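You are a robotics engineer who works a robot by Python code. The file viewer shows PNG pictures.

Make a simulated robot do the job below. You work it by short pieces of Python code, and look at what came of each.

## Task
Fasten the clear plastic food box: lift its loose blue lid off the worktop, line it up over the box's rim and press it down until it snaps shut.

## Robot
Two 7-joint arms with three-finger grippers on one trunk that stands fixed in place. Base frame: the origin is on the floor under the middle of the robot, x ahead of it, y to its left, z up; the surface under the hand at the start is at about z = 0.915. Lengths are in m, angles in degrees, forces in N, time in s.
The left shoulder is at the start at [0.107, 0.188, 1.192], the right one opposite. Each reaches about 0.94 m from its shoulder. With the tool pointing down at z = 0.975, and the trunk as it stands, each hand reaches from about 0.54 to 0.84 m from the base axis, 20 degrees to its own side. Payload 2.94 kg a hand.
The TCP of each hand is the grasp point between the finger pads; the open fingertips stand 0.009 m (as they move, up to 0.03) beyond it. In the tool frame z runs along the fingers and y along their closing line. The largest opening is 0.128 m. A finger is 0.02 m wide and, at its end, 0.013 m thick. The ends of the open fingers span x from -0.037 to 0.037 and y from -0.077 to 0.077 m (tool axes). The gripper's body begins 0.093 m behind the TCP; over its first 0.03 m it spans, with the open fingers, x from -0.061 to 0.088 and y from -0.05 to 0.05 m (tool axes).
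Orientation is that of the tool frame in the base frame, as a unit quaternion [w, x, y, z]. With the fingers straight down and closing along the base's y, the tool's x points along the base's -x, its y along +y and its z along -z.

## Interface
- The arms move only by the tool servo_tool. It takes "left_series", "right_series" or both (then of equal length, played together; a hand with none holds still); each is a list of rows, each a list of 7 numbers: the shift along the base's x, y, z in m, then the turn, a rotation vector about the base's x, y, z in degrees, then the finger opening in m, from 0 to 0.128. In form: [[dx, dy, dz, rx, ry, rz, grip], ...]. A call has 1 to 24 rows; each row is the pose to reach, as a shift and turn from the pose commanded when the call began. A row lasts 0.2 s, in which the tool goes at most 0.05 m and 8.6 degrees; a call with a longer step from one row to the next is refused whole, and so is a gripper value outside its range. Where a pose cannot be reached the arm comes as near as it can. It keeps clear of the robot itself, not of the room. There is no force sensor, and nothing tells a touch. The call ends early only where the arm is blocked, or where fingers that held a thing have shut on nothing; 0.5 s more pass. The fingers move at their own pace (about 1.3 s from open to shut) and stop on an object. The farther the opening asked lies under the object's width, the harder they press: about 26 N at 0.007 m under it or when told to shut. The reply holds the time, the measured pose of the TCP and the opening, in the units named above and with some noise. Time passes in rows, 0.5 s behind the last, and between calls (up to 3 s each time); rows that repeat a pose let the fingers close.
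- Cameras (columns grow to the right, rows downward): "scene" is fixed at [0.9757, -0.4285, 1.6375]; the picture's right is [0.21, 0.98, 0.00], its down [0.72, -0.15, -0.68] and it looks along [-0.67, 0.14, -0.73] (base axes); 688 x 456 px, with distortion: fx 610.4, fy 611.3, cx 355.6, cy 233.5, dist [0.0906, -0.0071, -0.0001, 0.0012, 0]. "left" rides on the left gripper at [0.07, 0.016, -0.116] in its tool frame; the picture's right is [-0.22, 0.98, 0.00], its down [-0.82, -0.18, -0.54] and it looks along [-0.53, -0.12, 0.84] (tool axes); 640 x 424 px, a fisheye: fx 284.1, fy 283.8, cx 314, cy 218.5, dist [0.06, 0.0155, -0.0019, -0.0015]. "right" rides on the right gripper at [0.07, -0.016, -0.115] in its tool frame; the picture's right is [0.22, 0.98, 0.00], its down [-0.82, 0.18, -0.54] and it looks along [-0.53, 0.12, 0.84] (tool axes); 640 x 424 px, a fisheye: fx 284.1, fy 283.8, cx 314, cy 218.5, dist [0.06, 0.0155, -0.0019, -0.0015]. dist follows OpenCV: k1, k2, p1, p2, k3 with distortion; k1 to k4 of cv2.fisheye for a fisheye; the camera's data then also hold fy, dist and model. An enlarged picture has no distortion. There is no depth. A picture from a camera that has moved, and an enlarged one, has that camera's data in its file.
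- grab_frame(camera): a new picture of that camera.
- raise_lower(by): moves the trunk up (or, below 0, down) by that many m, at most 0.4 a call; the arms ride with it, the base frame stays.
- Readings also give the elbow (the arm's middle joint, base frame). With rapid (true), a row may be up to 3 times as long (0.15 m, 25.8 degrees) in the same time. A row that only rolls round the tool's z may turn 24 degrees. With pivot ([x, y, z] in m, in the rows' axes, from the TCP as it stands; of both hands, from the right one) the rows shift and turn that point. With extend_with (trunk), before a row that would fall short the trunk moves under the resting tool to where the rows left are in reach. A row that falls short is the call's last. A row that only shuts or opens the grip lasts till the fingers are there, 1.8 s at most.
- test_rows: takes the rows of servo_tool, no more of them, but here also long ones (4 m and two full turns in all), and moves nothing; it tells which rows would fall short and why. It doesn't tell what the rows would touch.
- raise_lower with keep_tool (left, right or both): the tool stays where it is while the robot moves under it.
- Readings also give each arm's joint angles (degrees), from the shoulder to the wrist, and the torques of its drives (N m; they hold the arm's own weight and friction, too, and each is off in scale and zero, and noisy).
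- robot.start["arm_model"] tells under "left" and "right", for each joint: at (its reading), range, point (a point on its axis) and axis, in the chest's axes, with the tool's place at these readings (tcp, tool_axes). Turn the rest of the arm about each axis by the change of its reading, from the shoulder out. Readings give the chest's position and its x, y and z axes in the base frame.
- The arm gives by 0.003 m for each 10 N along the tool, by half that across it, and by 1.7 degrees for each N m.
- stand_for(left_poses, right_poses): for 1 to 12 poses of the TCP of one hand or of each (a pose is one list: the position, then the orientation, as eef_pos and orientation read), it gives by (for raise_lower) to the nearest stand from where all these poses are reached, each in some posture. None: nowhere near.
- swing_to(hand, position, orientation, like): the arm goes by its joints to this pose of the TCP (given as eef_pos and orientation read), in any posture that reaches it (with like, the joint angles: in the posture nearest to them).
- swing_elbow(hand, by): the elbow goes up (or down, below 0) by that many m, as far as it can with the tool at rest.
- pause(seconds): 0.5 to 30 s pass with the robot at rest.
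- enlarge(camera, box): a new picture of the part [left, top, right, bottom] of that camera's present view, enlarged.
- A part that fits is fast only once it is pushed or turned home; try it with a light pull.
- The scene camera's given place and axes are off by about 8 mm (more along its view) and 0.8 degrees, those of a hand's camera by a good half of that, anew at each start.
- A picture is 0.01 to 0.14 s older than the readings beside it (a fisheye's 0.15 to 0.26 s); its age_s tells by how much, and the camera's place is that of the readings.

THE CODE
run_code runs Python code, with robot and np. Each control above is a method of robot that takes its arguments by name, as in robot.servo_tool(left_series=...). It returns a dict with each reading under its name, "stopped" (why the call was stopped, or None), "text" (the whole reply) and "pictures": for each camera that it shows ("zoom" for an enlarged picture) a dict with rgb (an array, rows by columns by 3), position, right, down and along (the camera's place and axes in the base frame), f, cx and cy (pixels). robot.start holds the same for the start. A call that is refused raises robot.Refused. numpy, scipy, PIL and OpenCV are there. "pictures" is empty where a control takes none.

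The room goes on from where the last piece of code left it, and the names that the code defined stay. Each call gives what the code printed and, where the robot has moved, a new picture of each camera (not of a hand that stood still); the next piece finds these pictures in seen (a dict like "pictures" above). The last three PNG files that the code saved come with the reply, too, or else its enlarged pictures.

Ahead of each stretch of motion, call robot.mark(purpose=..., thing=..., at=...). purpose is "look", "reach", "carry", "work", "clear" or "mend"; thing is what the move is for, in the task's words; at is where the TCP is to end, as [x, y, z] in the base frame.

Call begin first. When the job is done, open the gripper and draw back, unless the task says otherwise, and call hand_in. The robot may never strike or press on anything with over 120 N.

Request:
begin()

```text
The code runs in /workdir/runs/start0.
time_s: 0.0
left_eef_pos: [0.4827, -0.0728, 1.2342]
left_orientation: [0.0, -0.001, 1.0, 0.0]
left_grip_width: 0.1282
left_joint angles: [136.0, 40.8, -56.1, 90.7, -68.3, 113.9, -91.7]
left_joint torques: [22.38, 4.28, 6.41, -3.62, 0.01, 0.21, -0.05]
left_elbow: [0.4446, 0.229, 1.3247]
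right_eef_pos: [0.3893, -0.5521, 1.1684]
right_orientation: [0.001, -0.001, 1.0, 0.0]
right_grip_width: 0.1282
right_joint angles: [140.0, 31.9, 86.3, 97.5, 66.3, 100.1, 76.1]
right_joint torques: [19.34, -0.72, -11.41, -4.05, -0.13, 0.08, 0.03]
right_elbow: [0.4422, -0.2274, 1.3356]
trunk travel left (down, up): [-0.386, 0.161]
chest position: [0.0592, -0.0003, 1.1786]
chest axes: [[0.8675, 0.0002, -0.4975], [-0.0002, 1.0, 0.0], [0.4975, 0.0001, 0.8675]]
at 0 s; pictures: scene, right, left
```

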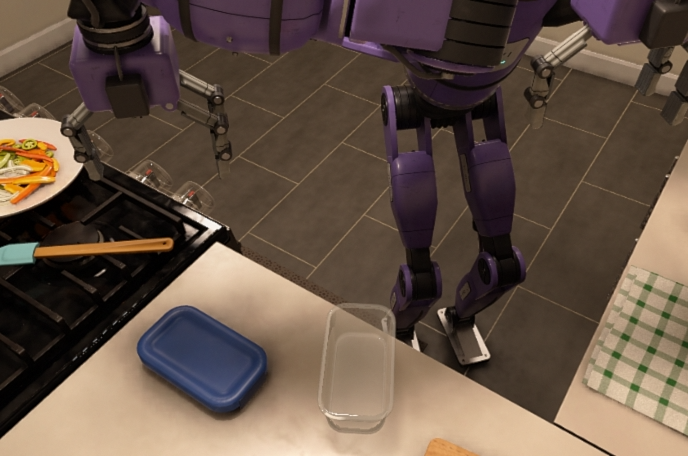

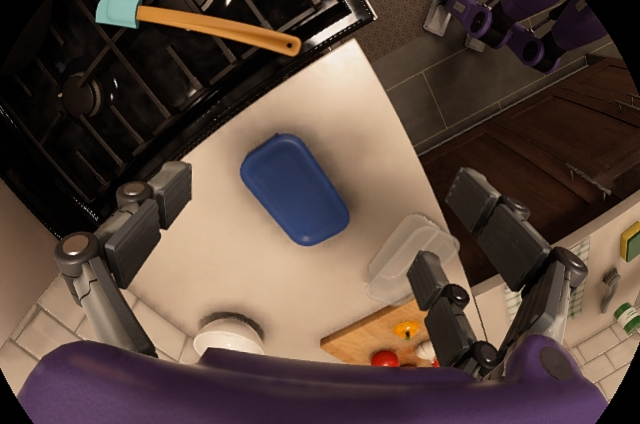

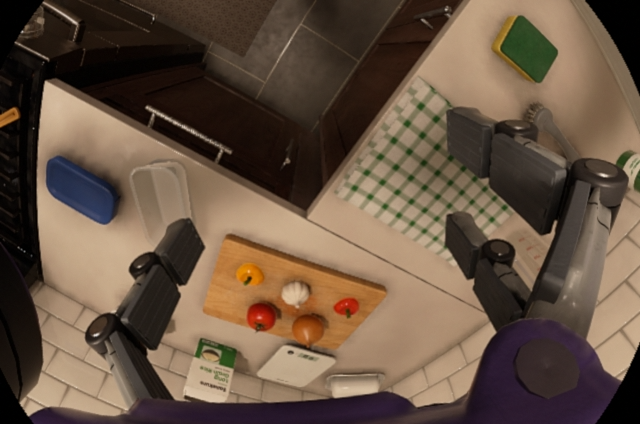

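```python
import json
from PIL import Image
s=robot.start
for k,v in s.items():
    if k not in('pictures','text'): print(k,v)
for c,p in s['pictures'].items():
    print(c,{k:v for k,v in p.items() if k!='rgb'})
Z={}
Z['s_lid']=robot.enlarge(camera='scene',box=[120,295,290,425])['pictures']['zoom']
Z['s_box']=robot.enlarge(camera='scene',box=[270,290,450,445])['pictures']['zoom']
Z['r_lid']=robot.enlarge(camera='right',box=[215,120,375,260])['pictures']['zoom']
for c,p in Z.items():
    print(c,p['rgb'].shape,{k:v for k,v in p.items() if k!='rgb'})
```

```text
stopped None
time_s 0.0
left_eef_pos [0.4827, -0.0728, 1.2342]
left_orientation [0.0, -0.001, 1.0, 0.0]
left_grip_width 0.1282
left_joint angles [136.0, 40.8, -56.1, 90.7, -68.3, 113.9, -91.7]
left_joint torques [22.38, 4.28, 6.41, -3.62, 0.01, 0.21, -0.05]
left_elbow [0.4446, 0.229, 1.3247]
right_eef_pos [0.3893, -0.5521, 1.1684]
right_orientation [0.001, -0.001, 1.0, 0.0]
right_grip_width 0.1282
right_joint angles [140.0, 31.9, 86.3, 97.5, 66.3, 100.1, 76.1]
right_joint torques [19.34, -0.72, -11.41, -4.05, -0.13, 0.08, 0.03]
right_elbow [0.4422, -0.2274, 1.3356]
trunk travel left (down, up) [-0.386, 0.161]
chest position [0.0592, -0.0003, 1.1786]
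chest axes [[0.8675, 0.0002, -0.4975], [-0.0002, 1.0, 0.0], [0.4975, 0.0001, 0.8675]]
arm_model {'left': {'at': [136.02, 40.84, -56.1, 90.66, -68.3, 113.94, -91.69], 'range': [[-66.0, 170.0], [-23.0, 147.0], [-147.0, 147.0], [2.0, 144.0], [-164.0, 164.0], [-115.0, 115.0], [-172.0, 172.0]], 'point': [[0.02, 0.1256, 0.0], [0.035, 0.1876, 0.0354], [0.1044, 0.2082, 0.1171], [0.2612, 0.2277, 0.3195], [0.262, 0.135, 0.3823], [0.2214, -0.0738, 0.4658], [0.2487, -0.0737, 0.4181]], 'axis': [[0.0, -0.9553, -0.2955], [-0.7196, -0.2052, 0.6634], [-0.6361, -0.1884, -0.7483], [0.7526, -0.3653, -0.5478], [0.1774, 0.9137, -0.3655], [0.8674, 0.0302, 0.4966], [-0.4968, -0.0003, 0.8679]], 'slides': [False, False, False, False, False, False, False], 'tcp': [0.3397, -0.0737, 0.2593], 'tool_axes': [[-0.8678, -0.0007, -0.4968], [-0.0008, 1.0, -0.0001], [0.4968, 0.0003, -0.8679]]}, 'right': {'at': [139.99, 31.93, 86.34, 97.54, 66.28, 100.09, 76.11], 'range': [[-66.0, 170.0], [-23.0, 147.0], [-147.0, 147.0], [2.0, 144.0], [-164.0, 164.0], [-115.0, 115.0], [-172.0, 172.0]], 'point': [[0.02, -0.1256, 0.0], [0.0339, -0.1873, 0.0364], [0.1018, -0.19, 0.1219], [0.2536, -0.2264, 0.3257], [0.2406, -0.3339, 0.3542], [0.1739, -0.5523, 0.3621], [0.2012, -0.5523, 0.3144]], 'axis': [[0.0, -0.9553, 0.2955], [0.7659, -0.19, -0.6142], [0.6218, -0.0242, 0.7828], [0.7539, -0.2523, -0.6066], [-0.2919, -0.9558, 0.0347], [0.8421, -0.2397, 0.4831], [0.4976, -0.0001, -0.8674]], 'slides': [False, False, False, False, False, False, False], 'tcp': [0.2923, -0.5523, 0.1557], 'tool_axes': [[-0.8674, -0.0004, -0.4976], [-0.0003, 1.0, -0.0003], [0.4976, -0.0001, -0.8674]]}}
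scene {'position': array([ 0.9757, -0.4285,  1.6375]), 'right': array([0.2053, 0.9787, 0.    ]), 'down': array([ 0.7173, -0.1505, -0.6803]), 'along': array([-0.6658,  0.1397, -0.7329]), 'f': 610.4, 'cx': 355.6, 'cy': 233.5, 'fy': 611.3, 'dist': array([ 0.0906, -0.0071, -0.0001,  0.0012,  0.    ]), 'model': 'radial', 'age_s': 0.025}
right {'position': array([ 0.3192, -0.5692,  1.2824]), 'right': array([-2.153e-01,  9.766e-01,  6.000e-04]), 'down': array([0.8221, 0.1808, 0.5399]), 'along': array([ 0.5271,  0.1167, -0.8417]), 'f': 284.1, 'cx': 314.0, 'cy': 218.5, 'fy': 283.8, 'dist': array([ 0.06  ,  0.0155, -0.0019, -0.0015]), 'model': 'fisheye', 'age_s': 0.219}
left {'position': array([ 0.4113, -0.0581,  1.3504]), 'right': array([ 2.131e-01,  9.770e-01, -4.000e-04]), 'down': array([ 0.8222, -0.1791,  0.5402]), 'along': array([ 0.5278, -0.1155, -0.8415]), 'f': 284.1, 'cx': 314.0, 'cy': 218.5, 'fy': 283.8, 'dist': array([ 0.06  ,  0.0155, -0.0019, -0.0015]), 'model': 'fisheye', 'age_s': 0.167}
s_lid (452, 688, 3) {'position': array([ 0.9757, -0.4285,  1.6375]), 'right': array([0.2053, 0.9787, 0.    ]), 'down': array([ 0.7173, -0.1505, -0.6803]), 'along': array([-0.6658,  0.1397, -0.7329]), 'f': 2142.4, 'cx': 866.4, 'cy': -212.8, 'age_s': 0.025}
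s_box (452, 688, 3) {'position': array([ 0.9757, -0.4285,  1.6375]), 'right': array([0.2053, 0.9787, 0.    ]), 'down': array([ 0.7173, -0.1505, -0.6803]), 'along': array([-0.6658,  0.1397, -0.7329]), 'f': 1807.0, 'cx': 331.2, 'cy': -166.5, 'age_s': 0.025}
r_lid (640, 640, 3) {'position': array([ 0.3192, -0.5692,  1.2824]), 'right': array([-2.153e-01,  9.766e-01,  6.000e-04]), 'down': array([0.8221, 0.1808, 0.5399]), 'along': array([ 0.5271,  0.1167, -0.8417]), 'f': 1070.6, 'cx': 399.2, 'cy': 437.0, 'age_s': 0.219}
at 0 s; pictures: 002_zoom.png, 003_zoom.png, 004_zoom.png
```

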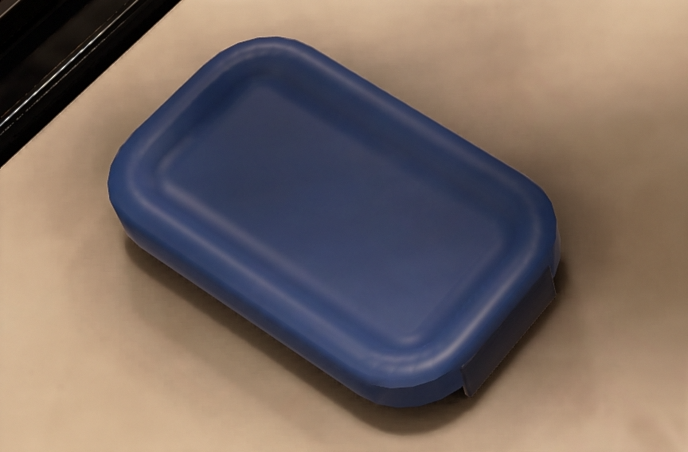

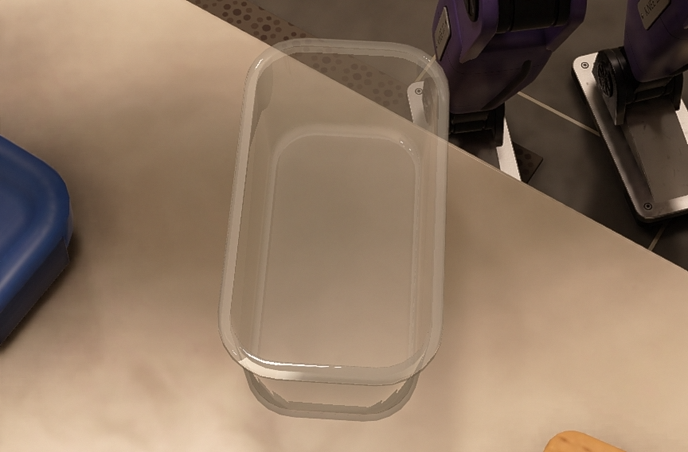

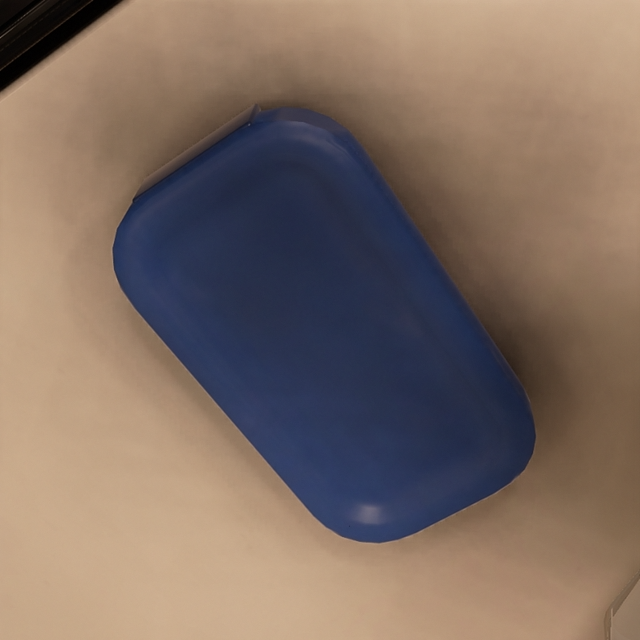

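```python
Z['l_lid']=robot.enlarge(camera='left',box=[30,140,135,240])['pictures']['zoom']
Z['l_box']=robot.enlarge(camera='left',box=[110,150,220,260])['pictures']['zoom']
Z['r_box']=robot.enlarge(camera='right',box=[355,200,475,320])['pictures']['zoom']
for c,p in Z.items():
    print(c,p['rgb'].shape,{k:v for k,v in p.items() if k!='rgb'})
```

```text
s_lid (452, 688, 3) {'position': array([ 0.9757, -0.4285,  1.6375]), 'right': array([0.2053, 0.9787, 0.    ]), 'down': array([ 0.7173, -0.1505, -0.6803]), 'along': array([-0.6658,  0.1397, -0.7329]), 'f': 2142.4, 'cx': 866.4, 'cy': -212.8, 'age_s': 0.025}
s_box (452, 688, 3) {'position': array([ 0.9757, -0.4285,  1.6375]), 'right': array([0.2053, 0.9787, 0.    ]), 'down': array([ 0.7173, -0.1505, -0.6803]), 'along': array([-0.6658,  0.1397, -0.7329]), 'f': 1807.0, 'cx': 331.2, 'cy': -166.5, 'age_s': 0.025}
r_lid (640, 640, 3) {'position': array([ 0.3192, -0.5692,  1.2824]), 'right': array([-2.153e-01,  9.766e-01,  6.000e-04]), 'down': array([0.8221, 0.1808, 0.5399]), 'along': array([ 0.5271,  0.1167, -0.8417]), 'f': 1070.6, 'cx': 399.2, 'cy': 437.0, 'age_s': 0.219}
l_lid (640, 640, 3) {'position': array([ 0.4113, -0.0581,  1.3504]), 'right': array([ 2.131e-01,  9.770e-01, -4.000e-04]), 'down': array([ 0.8222, -0.1791,  0.5402]), 'along': array([ 0.5278, -0.1155, -0.8415]), 'f': 909.5, 'cx': 1283.1, 'cy': 450.1, 'age_s': 0.167}
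l_box (640, 640, 3) {'position': array([ 0.4113, -0.0581,  1.3504]), 'right': array([ 2.131e-01,  9.770e-01, -4.000e-04]), 'down': array([ 0.8222, -0.1791,  0.5402]), 'along': array([ 0.5278, -0.1155, -0.8415]), 'f': 1257.7, 'cx': 1069.1, 'cy': 392.0, 'age_s': 0.167}
r_box (640, 640, 3) {'position': array([ 0.3192, -0.5692,  1.2824]), 'right': array([-2.153e-01,  9.766e-01,  6.000e-04]), 'down': array([0.8221, 0.1808, 0.5399]), 'along': array([ 0.5271,  0.1167, -0.8417]), 'f': 1280.1, 'cx': -186.0, 'cy': 105.1, 'age_s': 0.219}
at 0 s; pictures: 005_zoom.png, 006_zoom.png, 007_zoom.png
```

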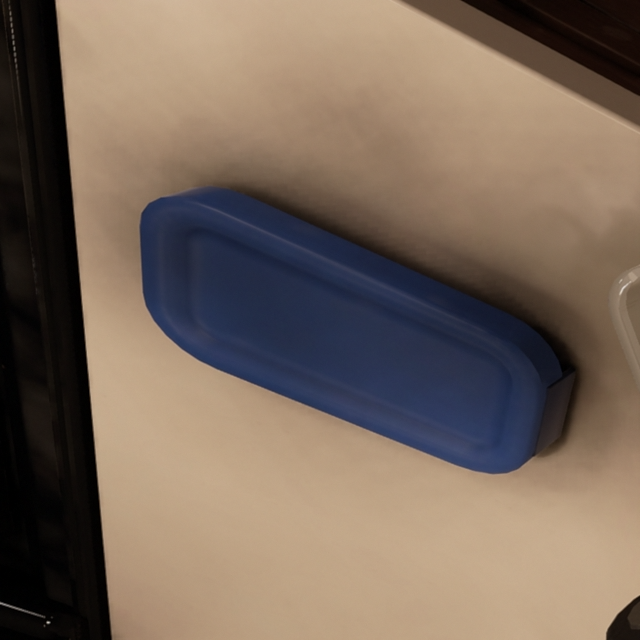

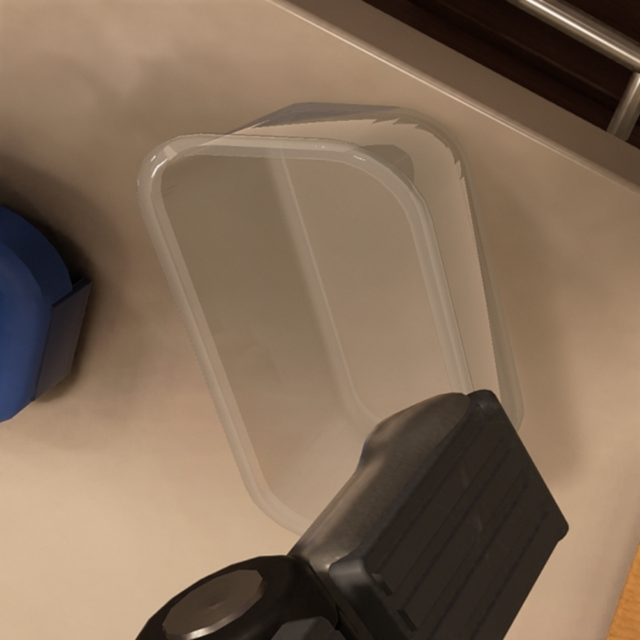

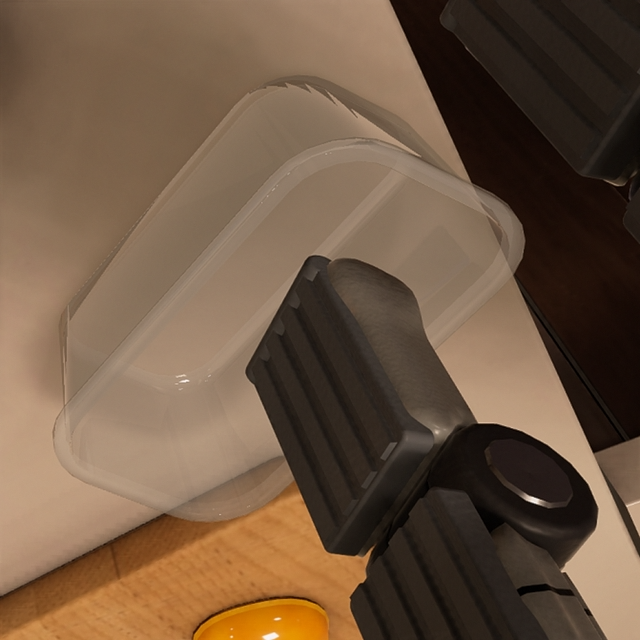

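```python
import cv2
from scipy.optimize import least_squares
from scipy.spatial.transform import Rotation as R
from scipy.spatial import ConvexHull
def camR(p): 
    M=np.array([p['right'],p['down'],p['along']]); u,_,vt=np.linalg.svd(M); return u@vt
def proj(p,X,d=None):
    X=np.atleast_2d(X); M=camR(p); pos=np.array(p['position'])
    c=(X-pos)@M.T
    if d is not None:
        c=R.from_rotvec(d[3:6]).apply(c-d[:3])
    x=c[:,0]/c[:,2]; y=c[:,1]/c[:,2]
    m=p.get('model'); fy=p.get('fy',p['f'])
    if m=='fisheye':
        r=np.hypot(c[:,0],c[:,1]); th=np.arctan2(r,c[:,2]); k=p['dist']
        td=th*(1+k[0]*th**2+k[1]*th**4+k[2]*th**6+k[3]*th**8); x=c[:,0]/r*td; y=c[:,1]/r*td
    elif m=='radial':
        k=p['dist']; r2=x*x+y*y; g=1+k[0]*r2+k[1]*r2**2+k[4]*r2**3
        x,y=x*g+2*k[2]*x*y+k[3]*(r2+2*x*x), y*g+k[2]*(r2+2*y*y)+2*k[3]*x*y
    return np.c_[p['f']*x+p['cx'],fy*y+p['cy']]
def ray(p,uv):
    uv=np.atleast_2d(np.array(uv,float)); m=p.get('model'); fy=p.get('fy',p['f'])
    K=np.array([[p['f'],0,p['cx']],[0,fy,p['cy']],[0,0,1]])
    if m=='fisheye': n=cv2.fisheye.undistortPoints(uv[:,None],K,np.array(p['dist']))[:,0]
    elif m=='radial': n=cv2.undistortPoints(uv[:,None],K,np.array(p['dist']))[:,0]
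    else: n=np.c_[(uv[:,0]-p['cx'])/p['f'],(uv[:,1]-p['cy'])/fy]
    d=np.c_[n,np.ones(len(n))]@camR(p); return d/np.linalg.norm(d,axis=1)[:,None]
def onz(p,uv,z):
    d=ray(p,uv); o=np.array(p['position']); return o+d*((z-o[2])/d[:,2])[:,None]
def tri(obs):
    A=np.zeros((3,3));b=np.zeros(3)
    for p,uv in obs:
        d=ray(p,uv)[0];P=np.eye(3)-np.outer(d,d);A+=P;b+=P@p['position']
    X=np.linalg.solve(A,b)
    return X,[np.linalg.norm(np.cross(ray(p,uv)[0],X-p['position'])).round(4) for p,uv in obs]
np.set_printoptions(precision=4,suppress=True)
P0=s['pictures']
print('counter corner',tri([(P0['scene'],(217,241)),(P0['right'],(355,39)),(P0['left'],(46,81))]))
print('tab top A',tri([(Z['s_lid'],(549,266)),(Z['l_lid'],(549,388))]))
print('tab bot A',tri([(Z['s_lid'],(556,295)),(Z['l_lid'],(575,371))]))
print('tab top B',tri([(Z['s_lid'],(462,366)),(Z['l_lid'],(535,456))]))
print('tab bot B',tri([(Z['s_lid'],(470,398)),(Z['l_lid'],(561,437))]))
print(onz(Z['r_lid'],[(133,199),(252,120)],0.935), onz(Z['r_lid'],[(143,178),(256,104)],0.915))
def bluemask(p):
    im=p['rgb'].astype(float); im=cv2.GaussianBlur(im,(0,0),1)
    m=(im[...,2]>im[...,0]*1.0+1)&(im[...,2]>im[...,1])
    n,l,st,_=cv2.connectedComponentsWithStats(m.astype(np.uint8)); k=1+np.argmax(st[1:,4]); return (l==k).astype(np.uint8)
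C={}
for k in ['s_lid','r_lid','l_lid']:
    m=bluemask(Z[k]); c=max(cv2.findContours(m,cv2.RETR_EXTERNAL,cv2.CHAIN_APPROX_NONE)[0],key=len)[:,0]; C[k]=c
    X=onz(Z[k],c,0.935); r=cv2.minAreaRect((X[:,:2]*1000).astype(np.float32)); print(k,r)
rim_s=[(302,38),(350,40),(400,44),(430,58),(446,80),(450,110),(447,180),(444,260),(442,320),(436,352),(415,376),(380,386),(320,383),(270,379),(240,365),(222,340),(218,315),(226,240),(236,160),(244,90),(255,62),(275,45)]
rim_l=[(136,185),(143,158),(160,143),(190,134),(240,135),(300,138),(345,142),(380,160),(410,185),(428,210),(450,295),(472,385),(145,230),(180,320),(215,410),(248,490),(270,517)]
rim_r=[(53,435),(65,405),(130,335),(200,257),(280,168),(310,149),(350,139),(390,146),(440,170),(490,192),(515,213),(525,240),(515,272),(480,308),(440,345),(58,460),(75,476),(120,495),(160,511)]
for z in [0.97,0.98,0.99,1.0]:
  for k,c in (('s_box',rim_s),('l_box',rim_l),('r_box',rim_r)):
    X=onz(Z[k],c,z); r=cv2.minAreaRect((X[:,:2]*1000).astype(np.float32)); print(z,k,np.round(r[0],1),np.round(r[1],1),round(r[2],1))
```

```text
counter corner (array([ 0.2926, -0.5188,  0.9199]), [np.float64(0.0094), np.float64(0.0071), np.float64(0.0034)])
tab top A (array([ 0.552 , -0.4626,  0.9463]), [np.float64(0.0056), np.float64(0.0056)])
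tab bot A (array([ 0.5528, -0.4624,  0.9269]), [np.float64(0.0059), np.float64(0.0059)])
tab top B (array([ 0.5862, -0.4965,  0.9464]), [np.float64(0.005), np.float64(0.005)])
tab bot B (array([ 0.5874, -0.497 ,  0.9256]), [np.float64(0.0055), np.float64(0.0055)])
[[ 0.4629 -0.6293  0.935 ]
 [ 0.4279 -0.5939  0.935 ]] [[ 0.4627 -0.6299  0.915 ]
 [ 0.4284 -0.5947  0.915 ]]
s_lid ((508.921875, -536.887451171875), (177.57736206054688, 102.47173309326172), 44.88938903808594)
r_lid ((505.5265197753906, -551.48828125), (172.28004455566406, 100.8944320678711), 45.25774002075195)
l_lid ((508.5923767089844, -556.2744140625), (182.40182495117188, 114.18482971191406), 45.37702178955078)
0.97 s_box [ 577.1 -341.4] [ 91.8 166.8] 74.3
0.97 l_box [ 575.8 -361.2] [ 95.8 155.8] 75.3
0.97 r_box [ 576.1 -356.4] [ 92.9 164.4] 73.9
0.98 s_box [ 583.1 -342.7] [ 90.4 164.3] 74.3
0.98 l_box [ 571.5 -353.2] [ 93.2 151.7] 75.3
0.98 r_box [ 567.9 -363.3] [ 89.9 159.2] 73.9
0.99 s_box [ 589.1 -344. ] [ 89.  161.8] 74.3
0.99 l_box [ 567.2 -345.2] [ 90.7 147.6] 75.3
0.99 r_box [ 559.7 -370.1] [ 87.  153.9] 73.9
1.0 s_box [ 595.1 -345.3] [ 87.6 159.3] 74.3
1.0 l_box [ 562.8 -337.3] [ 88.2 143.5] 75.3
1.0 r_box [ 551.4 -376.9] [ 84.  148.7] 73.9
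at 0 s; pictures: none, as the robot has not moved
```

```python
def quat_down(yaw):
    r=R.from_euler('z',yaw,degrees=True)*R.from_quat([0,1,0,0]); q=r.as_quat(); return [q[3],q[0],q[1],q[2]]
p0=np.array(s['right_eef_pos'])
def rowto(p,yaw,g): return [*(np.array(p)-p0).tolist(),0,0,yaw,g]
t=robot.test_rows(right_series=[rowto([.506,-.551,1.03],45,.128),rowto([.506,-.551,.94],45,.128),rowto([.506,-.551,1.03],45,.128),rowto([.576,-.356,1.03],-16,.128),rowto([.576,-.356,.96],-16,.128)])
print(t['text'])
Z['s_grip']=robot.enlarge(camera='scene',box=[40,40,260,190])['pictures']['zoom']
Z['s_tab']=robot.enlarge(camera='scene',box=[190,345,290,420])['pictures']['zoom']
Z['r_all']=robot.enlarge(camera='right',box=[200,10,460,270])['pictures']['zoom']
```

```text
right hand would fall short: row 5 (row 5: the arm would meet the other arm; short by 0.036 m and 0.0 degrees; another posture of the arm reaches the last pose; with extend_with the robot looks for a place from which the rows are in reach)
at 0 s; pictures: scene, 009_zoom.png, 010_zoom.png, 011_zoom.png
```

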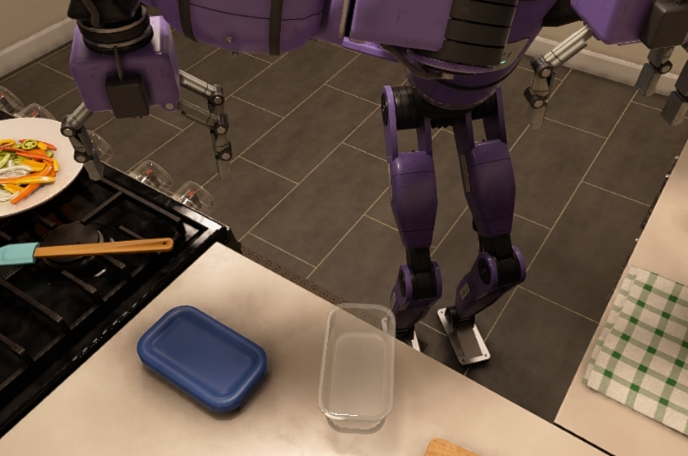

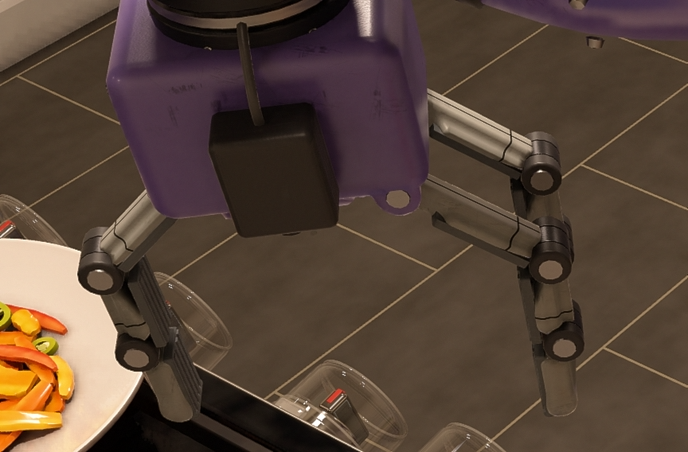

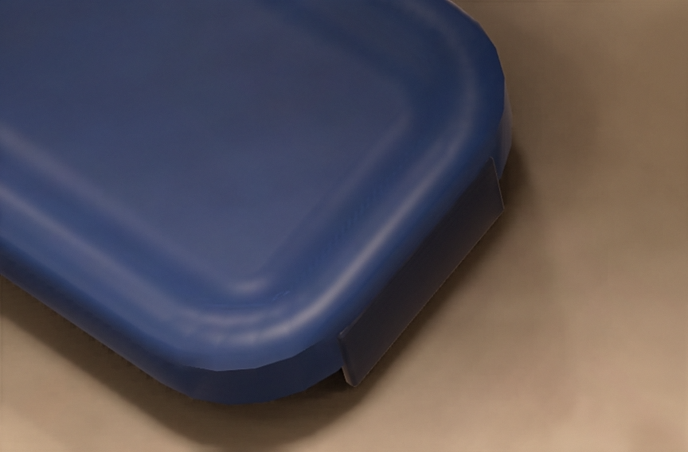

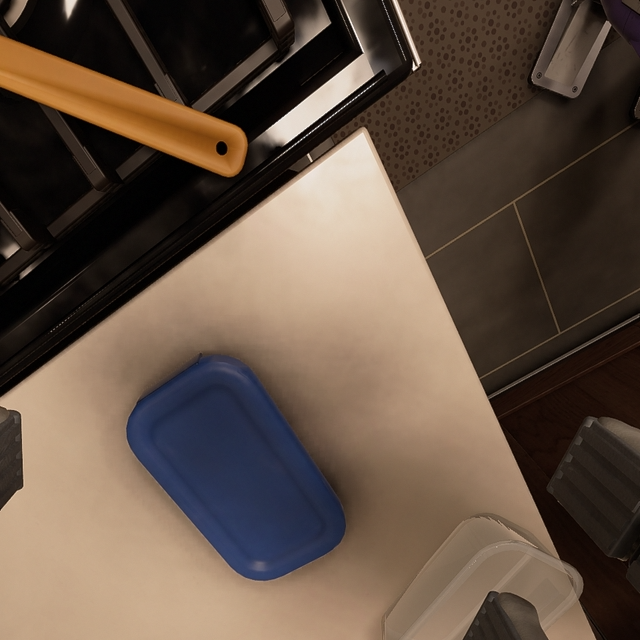

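```python
rs=[rowto([.506,-.551,1.03],45,.128),rowto([.506,-.551,.94],45,.128),rowto([.506,-.551,1.03],45,.128),rowto([.576,-.356,1.03],-16,.128),rowto([.576,-.356,.98],-16,.128),rowto([.576,-.356,1.06],-16,.128),rowto([.576,-.356,.96],-16,.128)]
for l in ([0,0,0,0,0,0],[0,0.05,0,0,0,0],[0,0.1,0,0,0,0],[0.1,0.05,-0.1,0,0,-30],[0.15,0.05,-0.15,0,0,-50],[0.15,0.0,-0.15,0,0,-50]):
    t=robot.test_rows(right_series=rs,left_series=[l+[.128]]*len(rs)); print(l,t['text'])
print(t.keys())
for nm,uv in dict(yel=(250,274),gar=(295,293),tom=(261,316),oni=(307,329),b1=(227,235),b2=(387,290),b3=(345,355),b4=(204,312),carton=(215,345)).items():
    print(nm,onz(P0['left'],uv,0.95))
```

```text
[0, 0, 0, 0, 0, 0] right hand would fall short: row 5, 7 (row 5: the arm would meet the other arm; short by 0.013 m and 0.0 degrees; another posture of the arm reaches the last pose; with extend_with the robot looks for a place from which the rows are in reach)
[0, 0.05, 0, 0, 0, 0] every row is in reach
[0, 0.1, 0, 0, 0, 0] every row is in reach
[0.1, 0.05, -0.1, 0, 0, -30] every row is in reach
[0.15, 0.05, -0.15, 0, 0, -50] every row is in reach
[0.15, 0.0, -0.15, 0, 0, -50] every row is in reach
dict_keys(['stopped', 'text', 'every row is in reach', 'pictures'])
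yel [[ 0.7627 -0.264   0.95  ]]
gar [[ 0.8328 -0.1903  0.95  ]]
tom [[ 0.8941 -0.2867  0.95  ]]
oni [[ 0.9625 -0.1954  0.95  ]]
b1 [[ 0.6636 -0.2726  0.95  ]]
b2 [[ 0.8681 -0.0021  0.95  ]]
b3 [[ 1.1052 -0.1246  0.95  ]]
b4 [[ 0.8613 -0.419   0.95  ]]
carton [[ 0.999  -0.4573  0.95  ]]
at 0 s; pictures: scene
```

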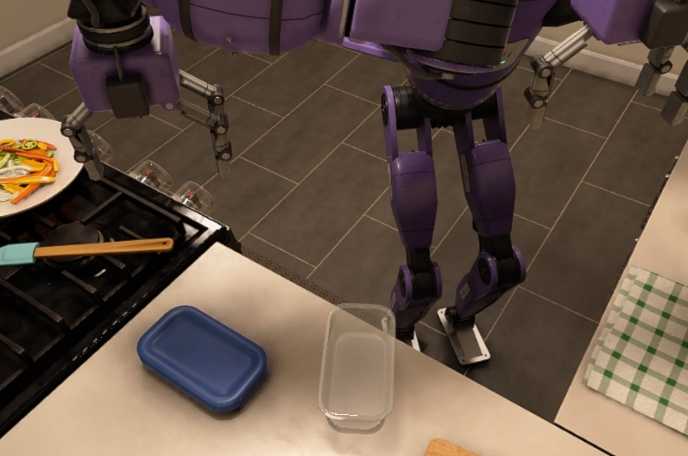

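```python
def rr(a,b,r,n=8):
    pts=[]
    for (sx,sy,a0) in ((1,1,0),(-1,1,90),(-1,-1,180),(1,-1,270)):
        for t in np.radians(np.linspace(a0,a0+90,n)): pts.append([sx*(a-r)+r*np.cos(t),sy*(b-r)+r*np.sin(t)])
    return np.array(pts)
def place(p2,z,x,y,yaw):
    c,s_=np.cos(np.radians(yaw)),np.sin(np.radians(yaw))
    return np.c_[x+c*p2[:,0]-s_*p2[:,1],y+s_*p2[:,0]+c*p2[:,1],np.full(len(p2),z)]
B=np.r_[place(rr(.081,.046,.025),.972,.576,-.356,-15.7),place(rr(.07,.038,.02),.915,.576,-.356,-15.7)]
pl=np.array(s['left_eef_pos'])
for l in ([0,.06,0,0,0,0],[.06,.05,-.08,0,0,0],[.08,.04,-.12,-15,0,0],[.10,.03,-.14,-20,0,0],[.08,.02,-.14,-25,0,0],[.10,.03,-.15,-20,0,-10]):
    r=R.from_rotvec(l[3:],degrees=True); p=dict(P0['left'])
    p['position']=pl+l[:3]+r.apply(p['position']-pl)
    for k in('right','down','along'): p[k]=r.apply(np.array(p[k]))
    uv=proj(p,B); d=np.array([.576,-.356,.972])-p['position']
    t=robot.test_rows(right_series=rs,left_series=[l+[.128]]*len(rs))
    print(l,uv.min(0).round(),uv.max(0).round(),np.degrees(np.arcsin(d[2]/np.linalg.norm(d))).round(),t['text'])
```

```text
[0, 0.06, 0, 0, 0, 0] [105. 166.] [173. 252.] -44.0 every row is in reach
[0.06, 0.05, -0.08, 0, 0, 0] [ 60. 150.] [143. 254.] -39.0 every row is in reach
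[0.08, 0.04, -0.12, -15, 0, 0] [ 99. 117.] [180. 224.] -34.0 every row is in reach
[0.1, 0.03, -0.14, -20, 0, 0] [106.  99.] [189. 210.] -31.0 every row is in reach
[0.08, 0.02, -0.14, -25, 0, 0] [135. 103.] [214. 212.] -31.0 every row is in reach
[0.1, 0.03, -0.15, -20, 0, -10] [113. 132.] [203. 239.] -29.0 every row is in reach
at 0 s; pictures: scene
```

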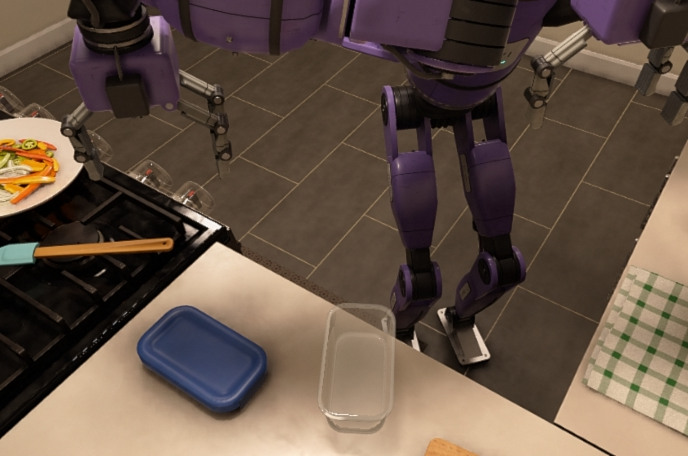

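```python
cmd={'p':p0.copy(),'yaw':0.0,'g':0.128}
def ease(n):
    t=np.arange(1,n+1)/n
    return 0.4*t+0.6*(3*t*t-2*t**3)
def show(r):
    print({k:v for k,v in r.items() if k not in('pictures','text')})
tgt=np.array([.506,-.551,1.02])
robot.mark(purpose='reach',thing='blue lid',at=[.506,-.551,.942])
e=ease(8)
rows=[[*((tgt-cmd['p'])*u).tolist(),0,0,45*u,.128] for u in e]
L=np.array([0.09,0.04,-0.14,-18,0,0])
lrows=[[*(L*u).tolist(),.128] for u in e]
r1=robot.servo_tool(right_series=rows,left_series=lrows); show(r1)
cmd['p']=tgt; cmd['yaw']=45.
P1={c:robot.grab_frame(camera=c)['pictures'][c] for c in('right','left','scene')}
```

```text
{'stopped': None, 'time_s': 2.1, 'left_eef_pos': [0.5738, -0.0349, 1.0932], 'left_orientation': [0.002, -0.002, 0.988, -0.155], 'left_grip_width': 0.1282, 'left_joint angles': [120.0, 56.1, -64.7, 98.0, -73.8, 84.6, -108.8], 'left_joint torques': [23.2, 4.33, 7.43, -1.5, 0.01, -0.15, -0.03], 'left_elbow': [0.4326, 0.3394, 1.2474], 'right_eef_pos': [0.5076, -0.5517, 1.0203], 'right_orientation': [0.0, -0.381, 0.925, 0.001], 'right_grip_width': 0.1282, 'right_joint angles': [130.3, 28.1, 105.3, 88.5, 78.1, 88.2, 47.5], 'right_joint torques': [23.95, 2.55, -12.09, -1.99, -0.07, -0.08, 0.04], 'right_elbow': [0.465, -0.2182, 1.2626], "left joints allow a turn about the tool's z of": [60.0, -20.0], "right joints allow a turn about the tool's z of": [120.0, -30.0], 'trunk travel left (down, up)': [-0.386, 0.161], 'chest position': [0.0584, 0.0005, 1.1798], 'chest axes': [[0.8679, 0.0001, -0.4967], [-0.0001, 1.0, 0.0001], [0.4967, 0.0, 0.8679]]}
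at 2 s; pictures: scene, right, left
```

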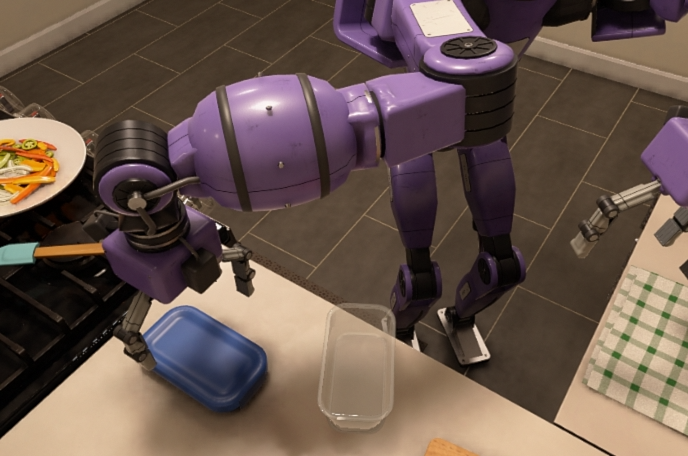

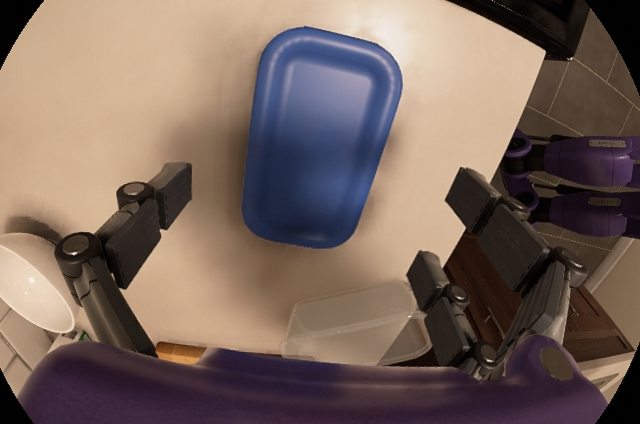

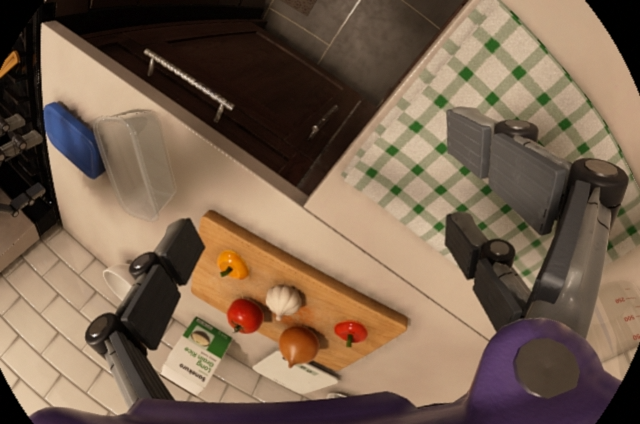

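```python
Z['r1_lid']=robot.enlarge(camera='right',box=[205,18,440,255])['pictures']['zoom']
Z['r1_box']=robot.enlarge(camera='right',box=[270,260,445,385])['pictures']['zoom']
Z['l1_box']=robot.enlarge(camera='left',box=[80,100,195,228])['pictures']['zoom']
for k in('r1_lid','r1_box','l1_box'): print(k,{a:v for a,v in Z[k].items() if a!='rgb'})
```

```text
r1_lid {'position': array([ 0.4682, -0.6131,  1.1348]), 'right': array([-0.8404,  0.542 ,  0.0039]), 'down': array([0.4575, 0.7052, 0.5416]), 'along': array([ 0.2908,  0.457 , -0.8406]), 'f': 632.7, 'cx': 294.1, 'cy': 551.9, 'age_s': 0.239}
r1_box {'position': array([ 0.4682, -0.6131,  1.1348]), 'right': array([-0.8404,  0.542 ,  0.0039]), 'down': array([0.4575, 0.7052, 0.5416]), 'along': array([ 0.2908,  0.457 , -0.8406]), 'f': 895.3, 'cx': 153.8, 'cy': -55.6, 'age_s': 0.239}
l1_box {'position': array([0.5032, 0.016 , 1.1998]), 'right': array([ 0.21  ,  0.9308, -0.2992]), 'down': array([ 0.8207, -0.0015,  0.5714]), 'along': array([ 0.5313, -0.3656, -0.7643]), 'f': 1015.3, 'cx': 1086.6, 'cy': 574.5, 'age_s': 0.187}
at 2 s; pictures: 032_zoom.png, 033_zoom.png, 034_zoom.png
```

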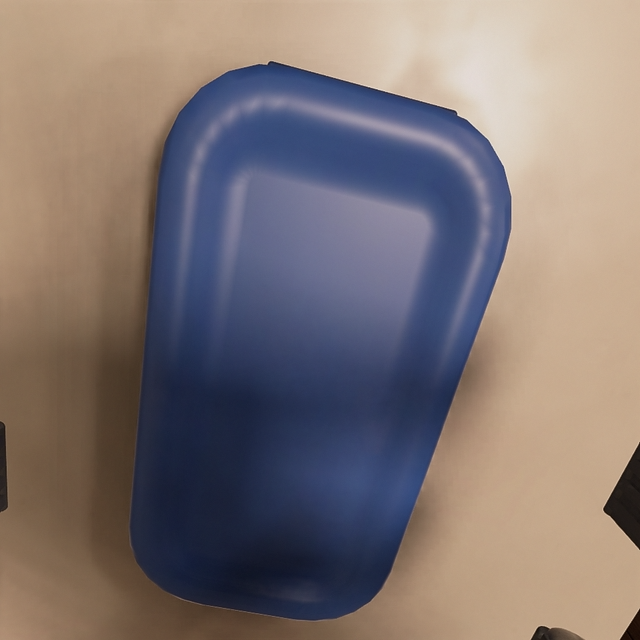

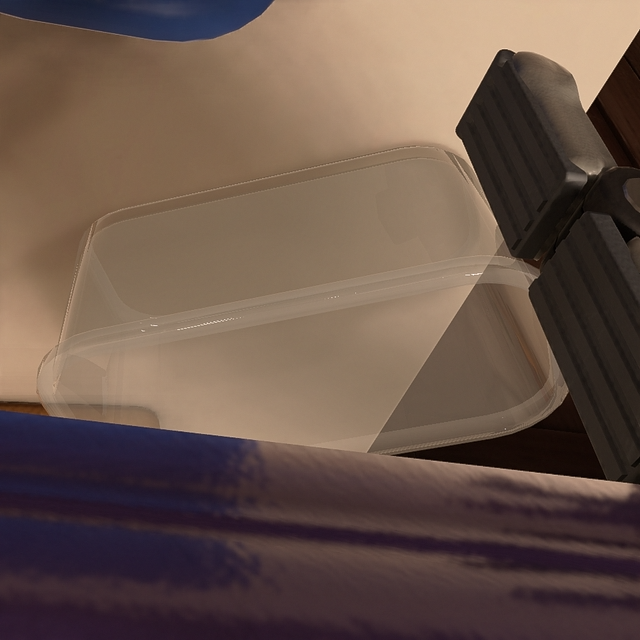

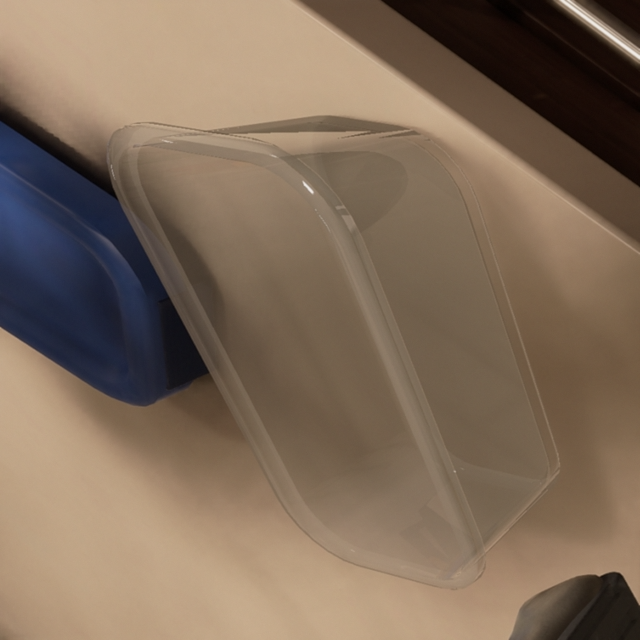

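```python
def bluemask2(p,thr=0):
    im=p['rgb'].astype(float); im=cv2.GaussianBlur(im,(0,0),0.8)
    m=(im[...,2]-im[...,0])>thr
    n,l,st,_=cv2.connectedComponentsWithStats(m.astype(np.uint8)); k=1+np.argmax(st[1:,4]); return (l==k).astype(np.uint8)
for k in ['s_lid','r_lid','l_lid','r1_lid']:
    m=bluemask2(Z[k],-3); C[k]=max(cv2.findContours(m,cv2.RETR_EXTERNAL,cv2.CHAIN_APPROX_NONE)[0],key=len)[:,0].astype(float)[::16]
def sd(poly,pts):
    h=poly[ConvexHull(poly).vertices]; a=h; b=np.roll(h,-1,0); e=b-a; n=np.c_[e[:,1],-e[:,0]]; n/=np.linalg.norm(n,axis=1)[:,None]
    return ((pts[:,None]-a[None])*n[None]).sum(2).max(1)
RIM={'s_box':rim_s,'l_box':rim_l,'r_box':rim_r,
 'l1_box':[(107,160),(110,138),(122,127),(143,122),(180,127),(230,136),(270,145),(113,185),(160,275),(210,372),(250,450),(280,503),(310,538),(350,562),(400,576),(450,589),(472,584),(485,568),(480,535),(440,432),(400,330),(370,255)],
 'r1_box':[(37,380),(44,358),(60,343),(100,330),(200,307),(300,286),(400,266),(465,254),(500,254),(525,262),(42,405),(420,448),(470,441),(510,433),(545,417),(566,393)]}
names=dict(zt=.915,lx=.506,ly=-.551,lyaw=45,la=.084,lb=.049,lr=.027,z0=.008,z1=.021,z2=.026,ins=.006,tw=.025,tx0=.0865,tx1=.085,tz=.02,
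           bx=.576,by=-.356,byaw=-15.7,ba=.081,bb=.046,br=.025,bz=.057,bt=.003,ccx=.29,ccy=-.525,cdir=45)
keys=list(names)
x0=np.r_[[names[k] for k in keys],np.zeros(18)]
def unpack(x): 
    q=dict(zip(keys,x)); n=len(keys); D={'s':x[n:n+6],'r':x[n+6:n+12],'l':x[n+12:n+18]}; return q,D
def lid_local(q):
    o=rr(q['la'],q['lb'],q['lr']); m=rr(q['la']-q['ins']*.3,q['lb']-q['ins']*.3,q['lr']-q['ins']*.3); i=rr(q['la']-q['ins'],q['lb']-q['ins'],q['lr']-q['ins'])
    f=lambda p,z:np.c_[p,np.full(len(p),z)]
    body=np.r_[f(o,q['z0']),f(o,q['z1']),f(m,q['z1']+.7*(q['z2']-q['z1'])),f(i,q['z2'])]
    tabs=[np.array([[sg*(xx-dd),sy*q['tw'],zz] for dd in(0,.002) for xx,zz in((q['tx0'],0),(q['tx1'],q['tz'])) for sy in(1,-1)]) for sg in(1,-1)]
    return body,tabs
def lid_world(q):
    body,tabs=lid_local(q); r=R.from_euler('z',q['lyaw'],degrees=True); t=np.array([q['lx'],q['ly'],q['zt']])
    return r.apply(body)+t,[r.apply(a)+t for a in tabs]
def rim_world(q):
    o=rr(q['ba'],q['bb'],q['br']); z=q['zt']+q['bz']
    return np.r_[place(o,z,q['bx'],q['by'],q['byaw']),place(o,z-q['bt'],q['bx'],q['by'],q['byaw'])]
def scale(p,X): return ((X.mean(0)-p['position'])@np.array(p['along']))/p['f']
def res(x,det=False):
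    q,D=unpack(x); out={}
    body,tabs=lid_world(q)
    for k,c in C.items():
        p=Z[k]; d=D[k[0]]
        out[k]=np.min([sd(proj(p,a,d),c) for a in [body]+tabs],0)*scale(p,body)/.001
    rim=rim_world(q)
    for k,c in RIM.items():
        p=Z[k]; out[k]=sd(proj(p,rim,D[k[0]]),np.array(c,float))*scale(p,rim)/.0007
    for k,t,idx,uv in (('s_lid',0,[2,0,3,1],[(549,266),(556,295),(462,366),(470,398)]),('l_lid',0,[2,0,3,1],[(549,388),(575,371),(535,456),(561,437)]),('r_lid',1,[3,2,0],[(133,199),(252,120),(256,104)]),('r1_lid',1,[3,2],[(269,62),(456,111)])):
        out['t'+k]=((proj(Z[k],tabs[t][idx],D[k[0]])-uv)*scale(Z[k],body)/.001).ravel()
    cc=np.array([[q['ccx'],q['ccy'],q['zt']]])
    out['cc']=np.concatenate([((proj(p,cc,D[c])-uv)/sg).ravel() for p,c,uv,sg in((P0['scene'],'s',(217,241),1),(Z['r_all'],'r',(365,126),1.5),(P0['left'],'l',(46,81),1),(P1['left'],'l',(41,22),1.5),(P1['right'],'r',(546,50),1.5))])
    out['prior']=np.r_[D['s'][:3]/[.005,.005,.008],D['s'][3:]/np.radians(.5),D['r'][:3]/.003,D['r'][3:]/np.radians(.3),D['l'][:3]/.003,D['l'][3:]/np.radians(.3),(q['zt']-.915)/.003,(q['ins']-.006)/.002,(q['bt']-.003)/.002,(q['cdir']-45),(q['z2']-q['z1']-.005)/.003]
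    return out if det else np.concatenate(list(out.values()))
sc=np.array([1. if 'yaw' in k or k=='cdir' else .001 for k in keys]+[.001]*18)
f=least_squares(res,x0,x_scale=sc,loss='soft_l1'); q,D=unpack(f.x)
cov=np.linalg.inv(f.jac.T@f.jac); se=np.sqrt(np.diag(cov))
for k,e_ in zip(keys,se): print(k,round(q[k],4),round(e_,4))
for c in D: print(c,D[c][:3],np.degrees(D[c][3:]))
print({k:round(float(np.sqrt((v**2).mean())),2) for k,v in res(f.x,True).items()})
def overlay(p,d,loops,gain=1):
    im=np.ascontiguousarray(p['rgb']).copy()
    for X,col in loops:
        cv2.polylines(im,[(proj(p,X,d)*16).astype(np.int32)],True,col,1,cv2.LINE_AA,4)
    return im
body,tabs=lid_world(q); rim=rim_world(q)
loops=[(body[:32],(255,255,0)),(body[32:64],(0,255,0)),(rim[:32],(255,0,0))]+[(t[[0,1,3,2]],(255,0,255)) for t in tabs]
Image.fromarray(np.hstack([overlay(Z[k],D[k[0]],loops) for k in('r1_lid','l_lid')])).save('a.png')
Image.fromarray(np.hstack([overlay(Z[k],D[k[0]],loops) for k in('r1_box','l1_box')])).save('b.png')
Image.fromarray(np.hstack([overlay(Z[k],D[k[0]],loops) for k in('s_lid','s_box')])).save('c.png')
```

```text
zt 0.9159 0.0018
lx 0.5087 0.0009
ly -0.5531 0.0008
lyaw 45.2487 0.2259
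la 0.084 0.0004
lb 0.0483 0.0002
lr 0.0284 0.0006
z0 0.0088 0.0013
z1 0.0251 0.0013
z2 0.0271 0.0017
ins 0.0058 0.002
tw 0.0246 0.0004
tx0 0.0824 0.0007
tx1 0.0849 0.0004
tz 0.0202 0.0015
bx 0.5785 0.0008
by -0.3578 0.0009
byaw -15.1414 0.2879
ba 0.081 0.0003
bb 0.0451 0.0003
br 0.026 0.0008
bz 0.0598 0.0013
bt 0.0046 0.0005
ccx 0.2928 0.001
ccy -0.5274 0.0011
cdir 45.0 1.0
s [-0.0109 -0.0004  0.0002] [0.1751 0.3803 0.1626]
r [-0.0029  0.0004 -0.0002] [ 0.421  -0.1477 -0.0254]
l [-0.0023 -0.0031  0.003 ] [ 0.1833 -0.143  -0.0117]
{'s_lid': 0.42, 'r_lid': 0.29, 'l_lid': 1.04, 'r1_lid': 0.18, 's_box': 0.43, 'l_box': 0.79, 'r_box': 0.6, 'l1_box': 0.52, 'r1_box': 0.66, 'ts_lid': 1.6, 'tl_lid': 2.08, 'tr_lid': 1.1, 'tr1_lid': 0.22, 'cc': 0.67, 'prior': 0.77}
at 2 s; pictures: a.png, b.png, c.png
```

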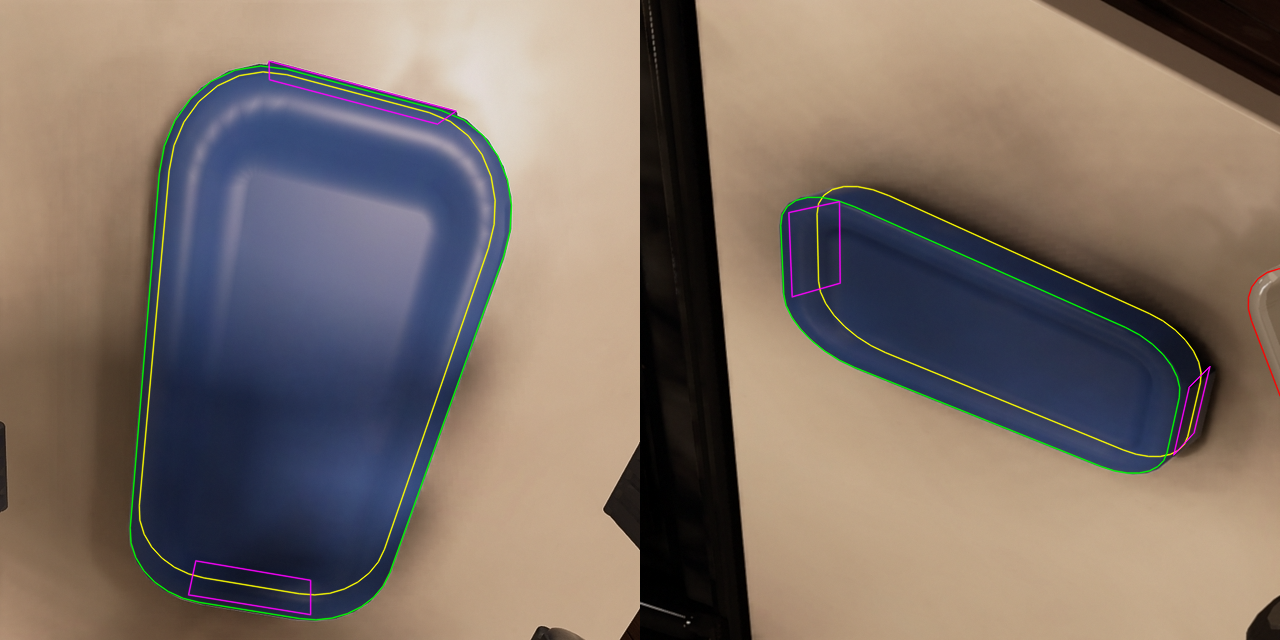

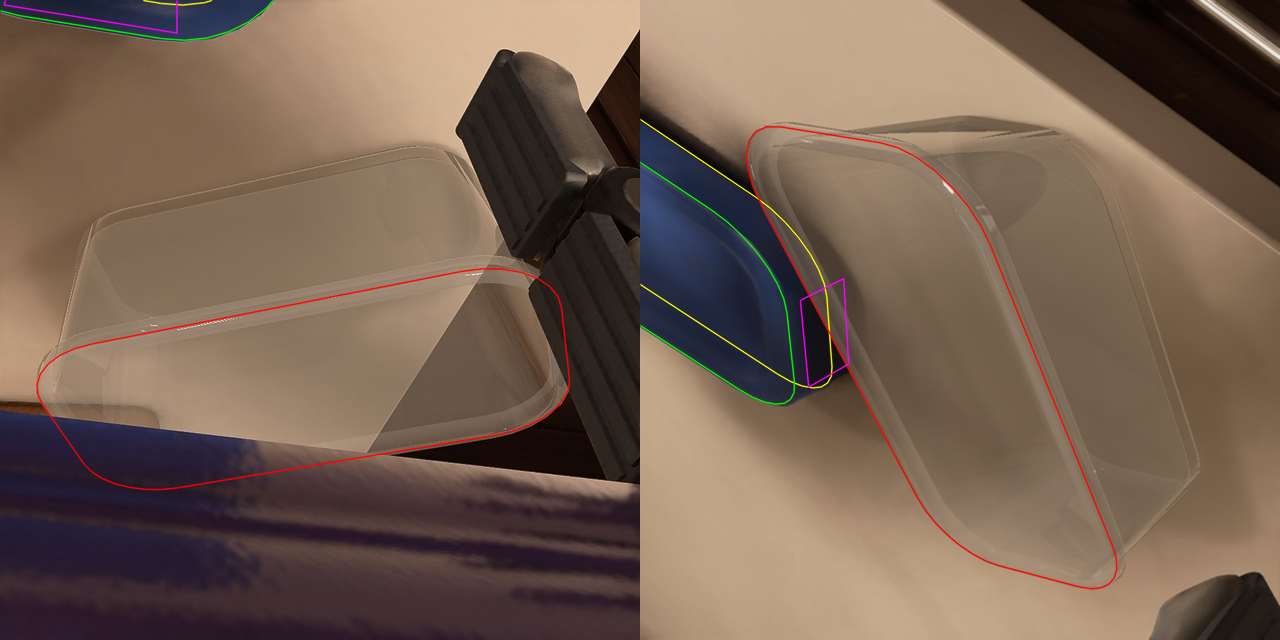

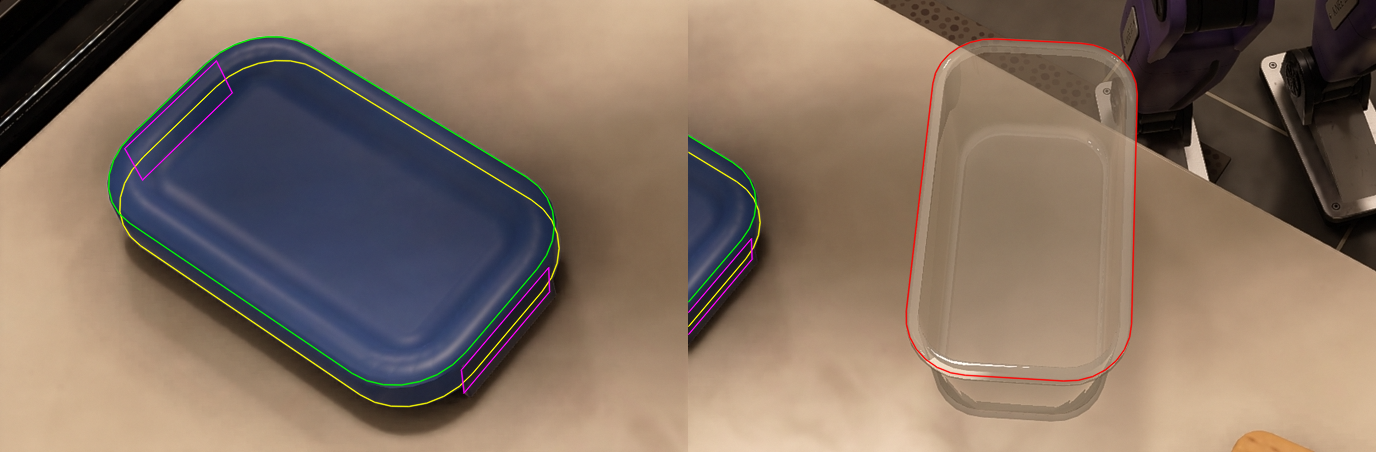

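```python
def corr(p,d):
    p=dict(p); M=camR(p); p['position']=np.array(p['position'])+M.T@d[:3]; M2=R.from_rotvec(d[3:]).as_matrix()@M
    p['right'],p['down'],p['along']=M2; return p
pc=corr(Z['s_grip'],D['s'])
def onx(p,uv,x):
    d=ray(p,uv); o=np.array(p['position']); return o+d*((x-o[0])/d[:,0])[:,None]
print(onx(pc,[(398,199),(552,268),(565,347),(560,415)],p0[0]+.038)-p0)
print(onx(pc,[(398,199)],p0[0]+.046)-p0)
print(onx(pc,[(542,180)],p0[0]-.016)-p0)
print(onx(pc,[(100,279),(135,357),(182,421)],p0[0]+.011)-p0)
Z['s1_grip']=robot.enlarge(camera='scene',box=[90,220,300,420])['pictures']['zoom']
```

```text
[[ 0.038   0.0304  0.0977]
 [ 0.038   0.0759  0.0616]
 [ 0.038   0.0748  0.0255]
 [ 0.038   0.0678 -0.0069]]
[[0.046  0.0316 0.1032]]
[[-0.016   0.0751  0.0618]]
[[ 0.011  -0.0809  0.0609]
 [ 0.011  -0.0804  0.0249]
 [ 0.011  -0.0736 -0.008 ]]
at 2 s; pictures: 035_zoom.png
```

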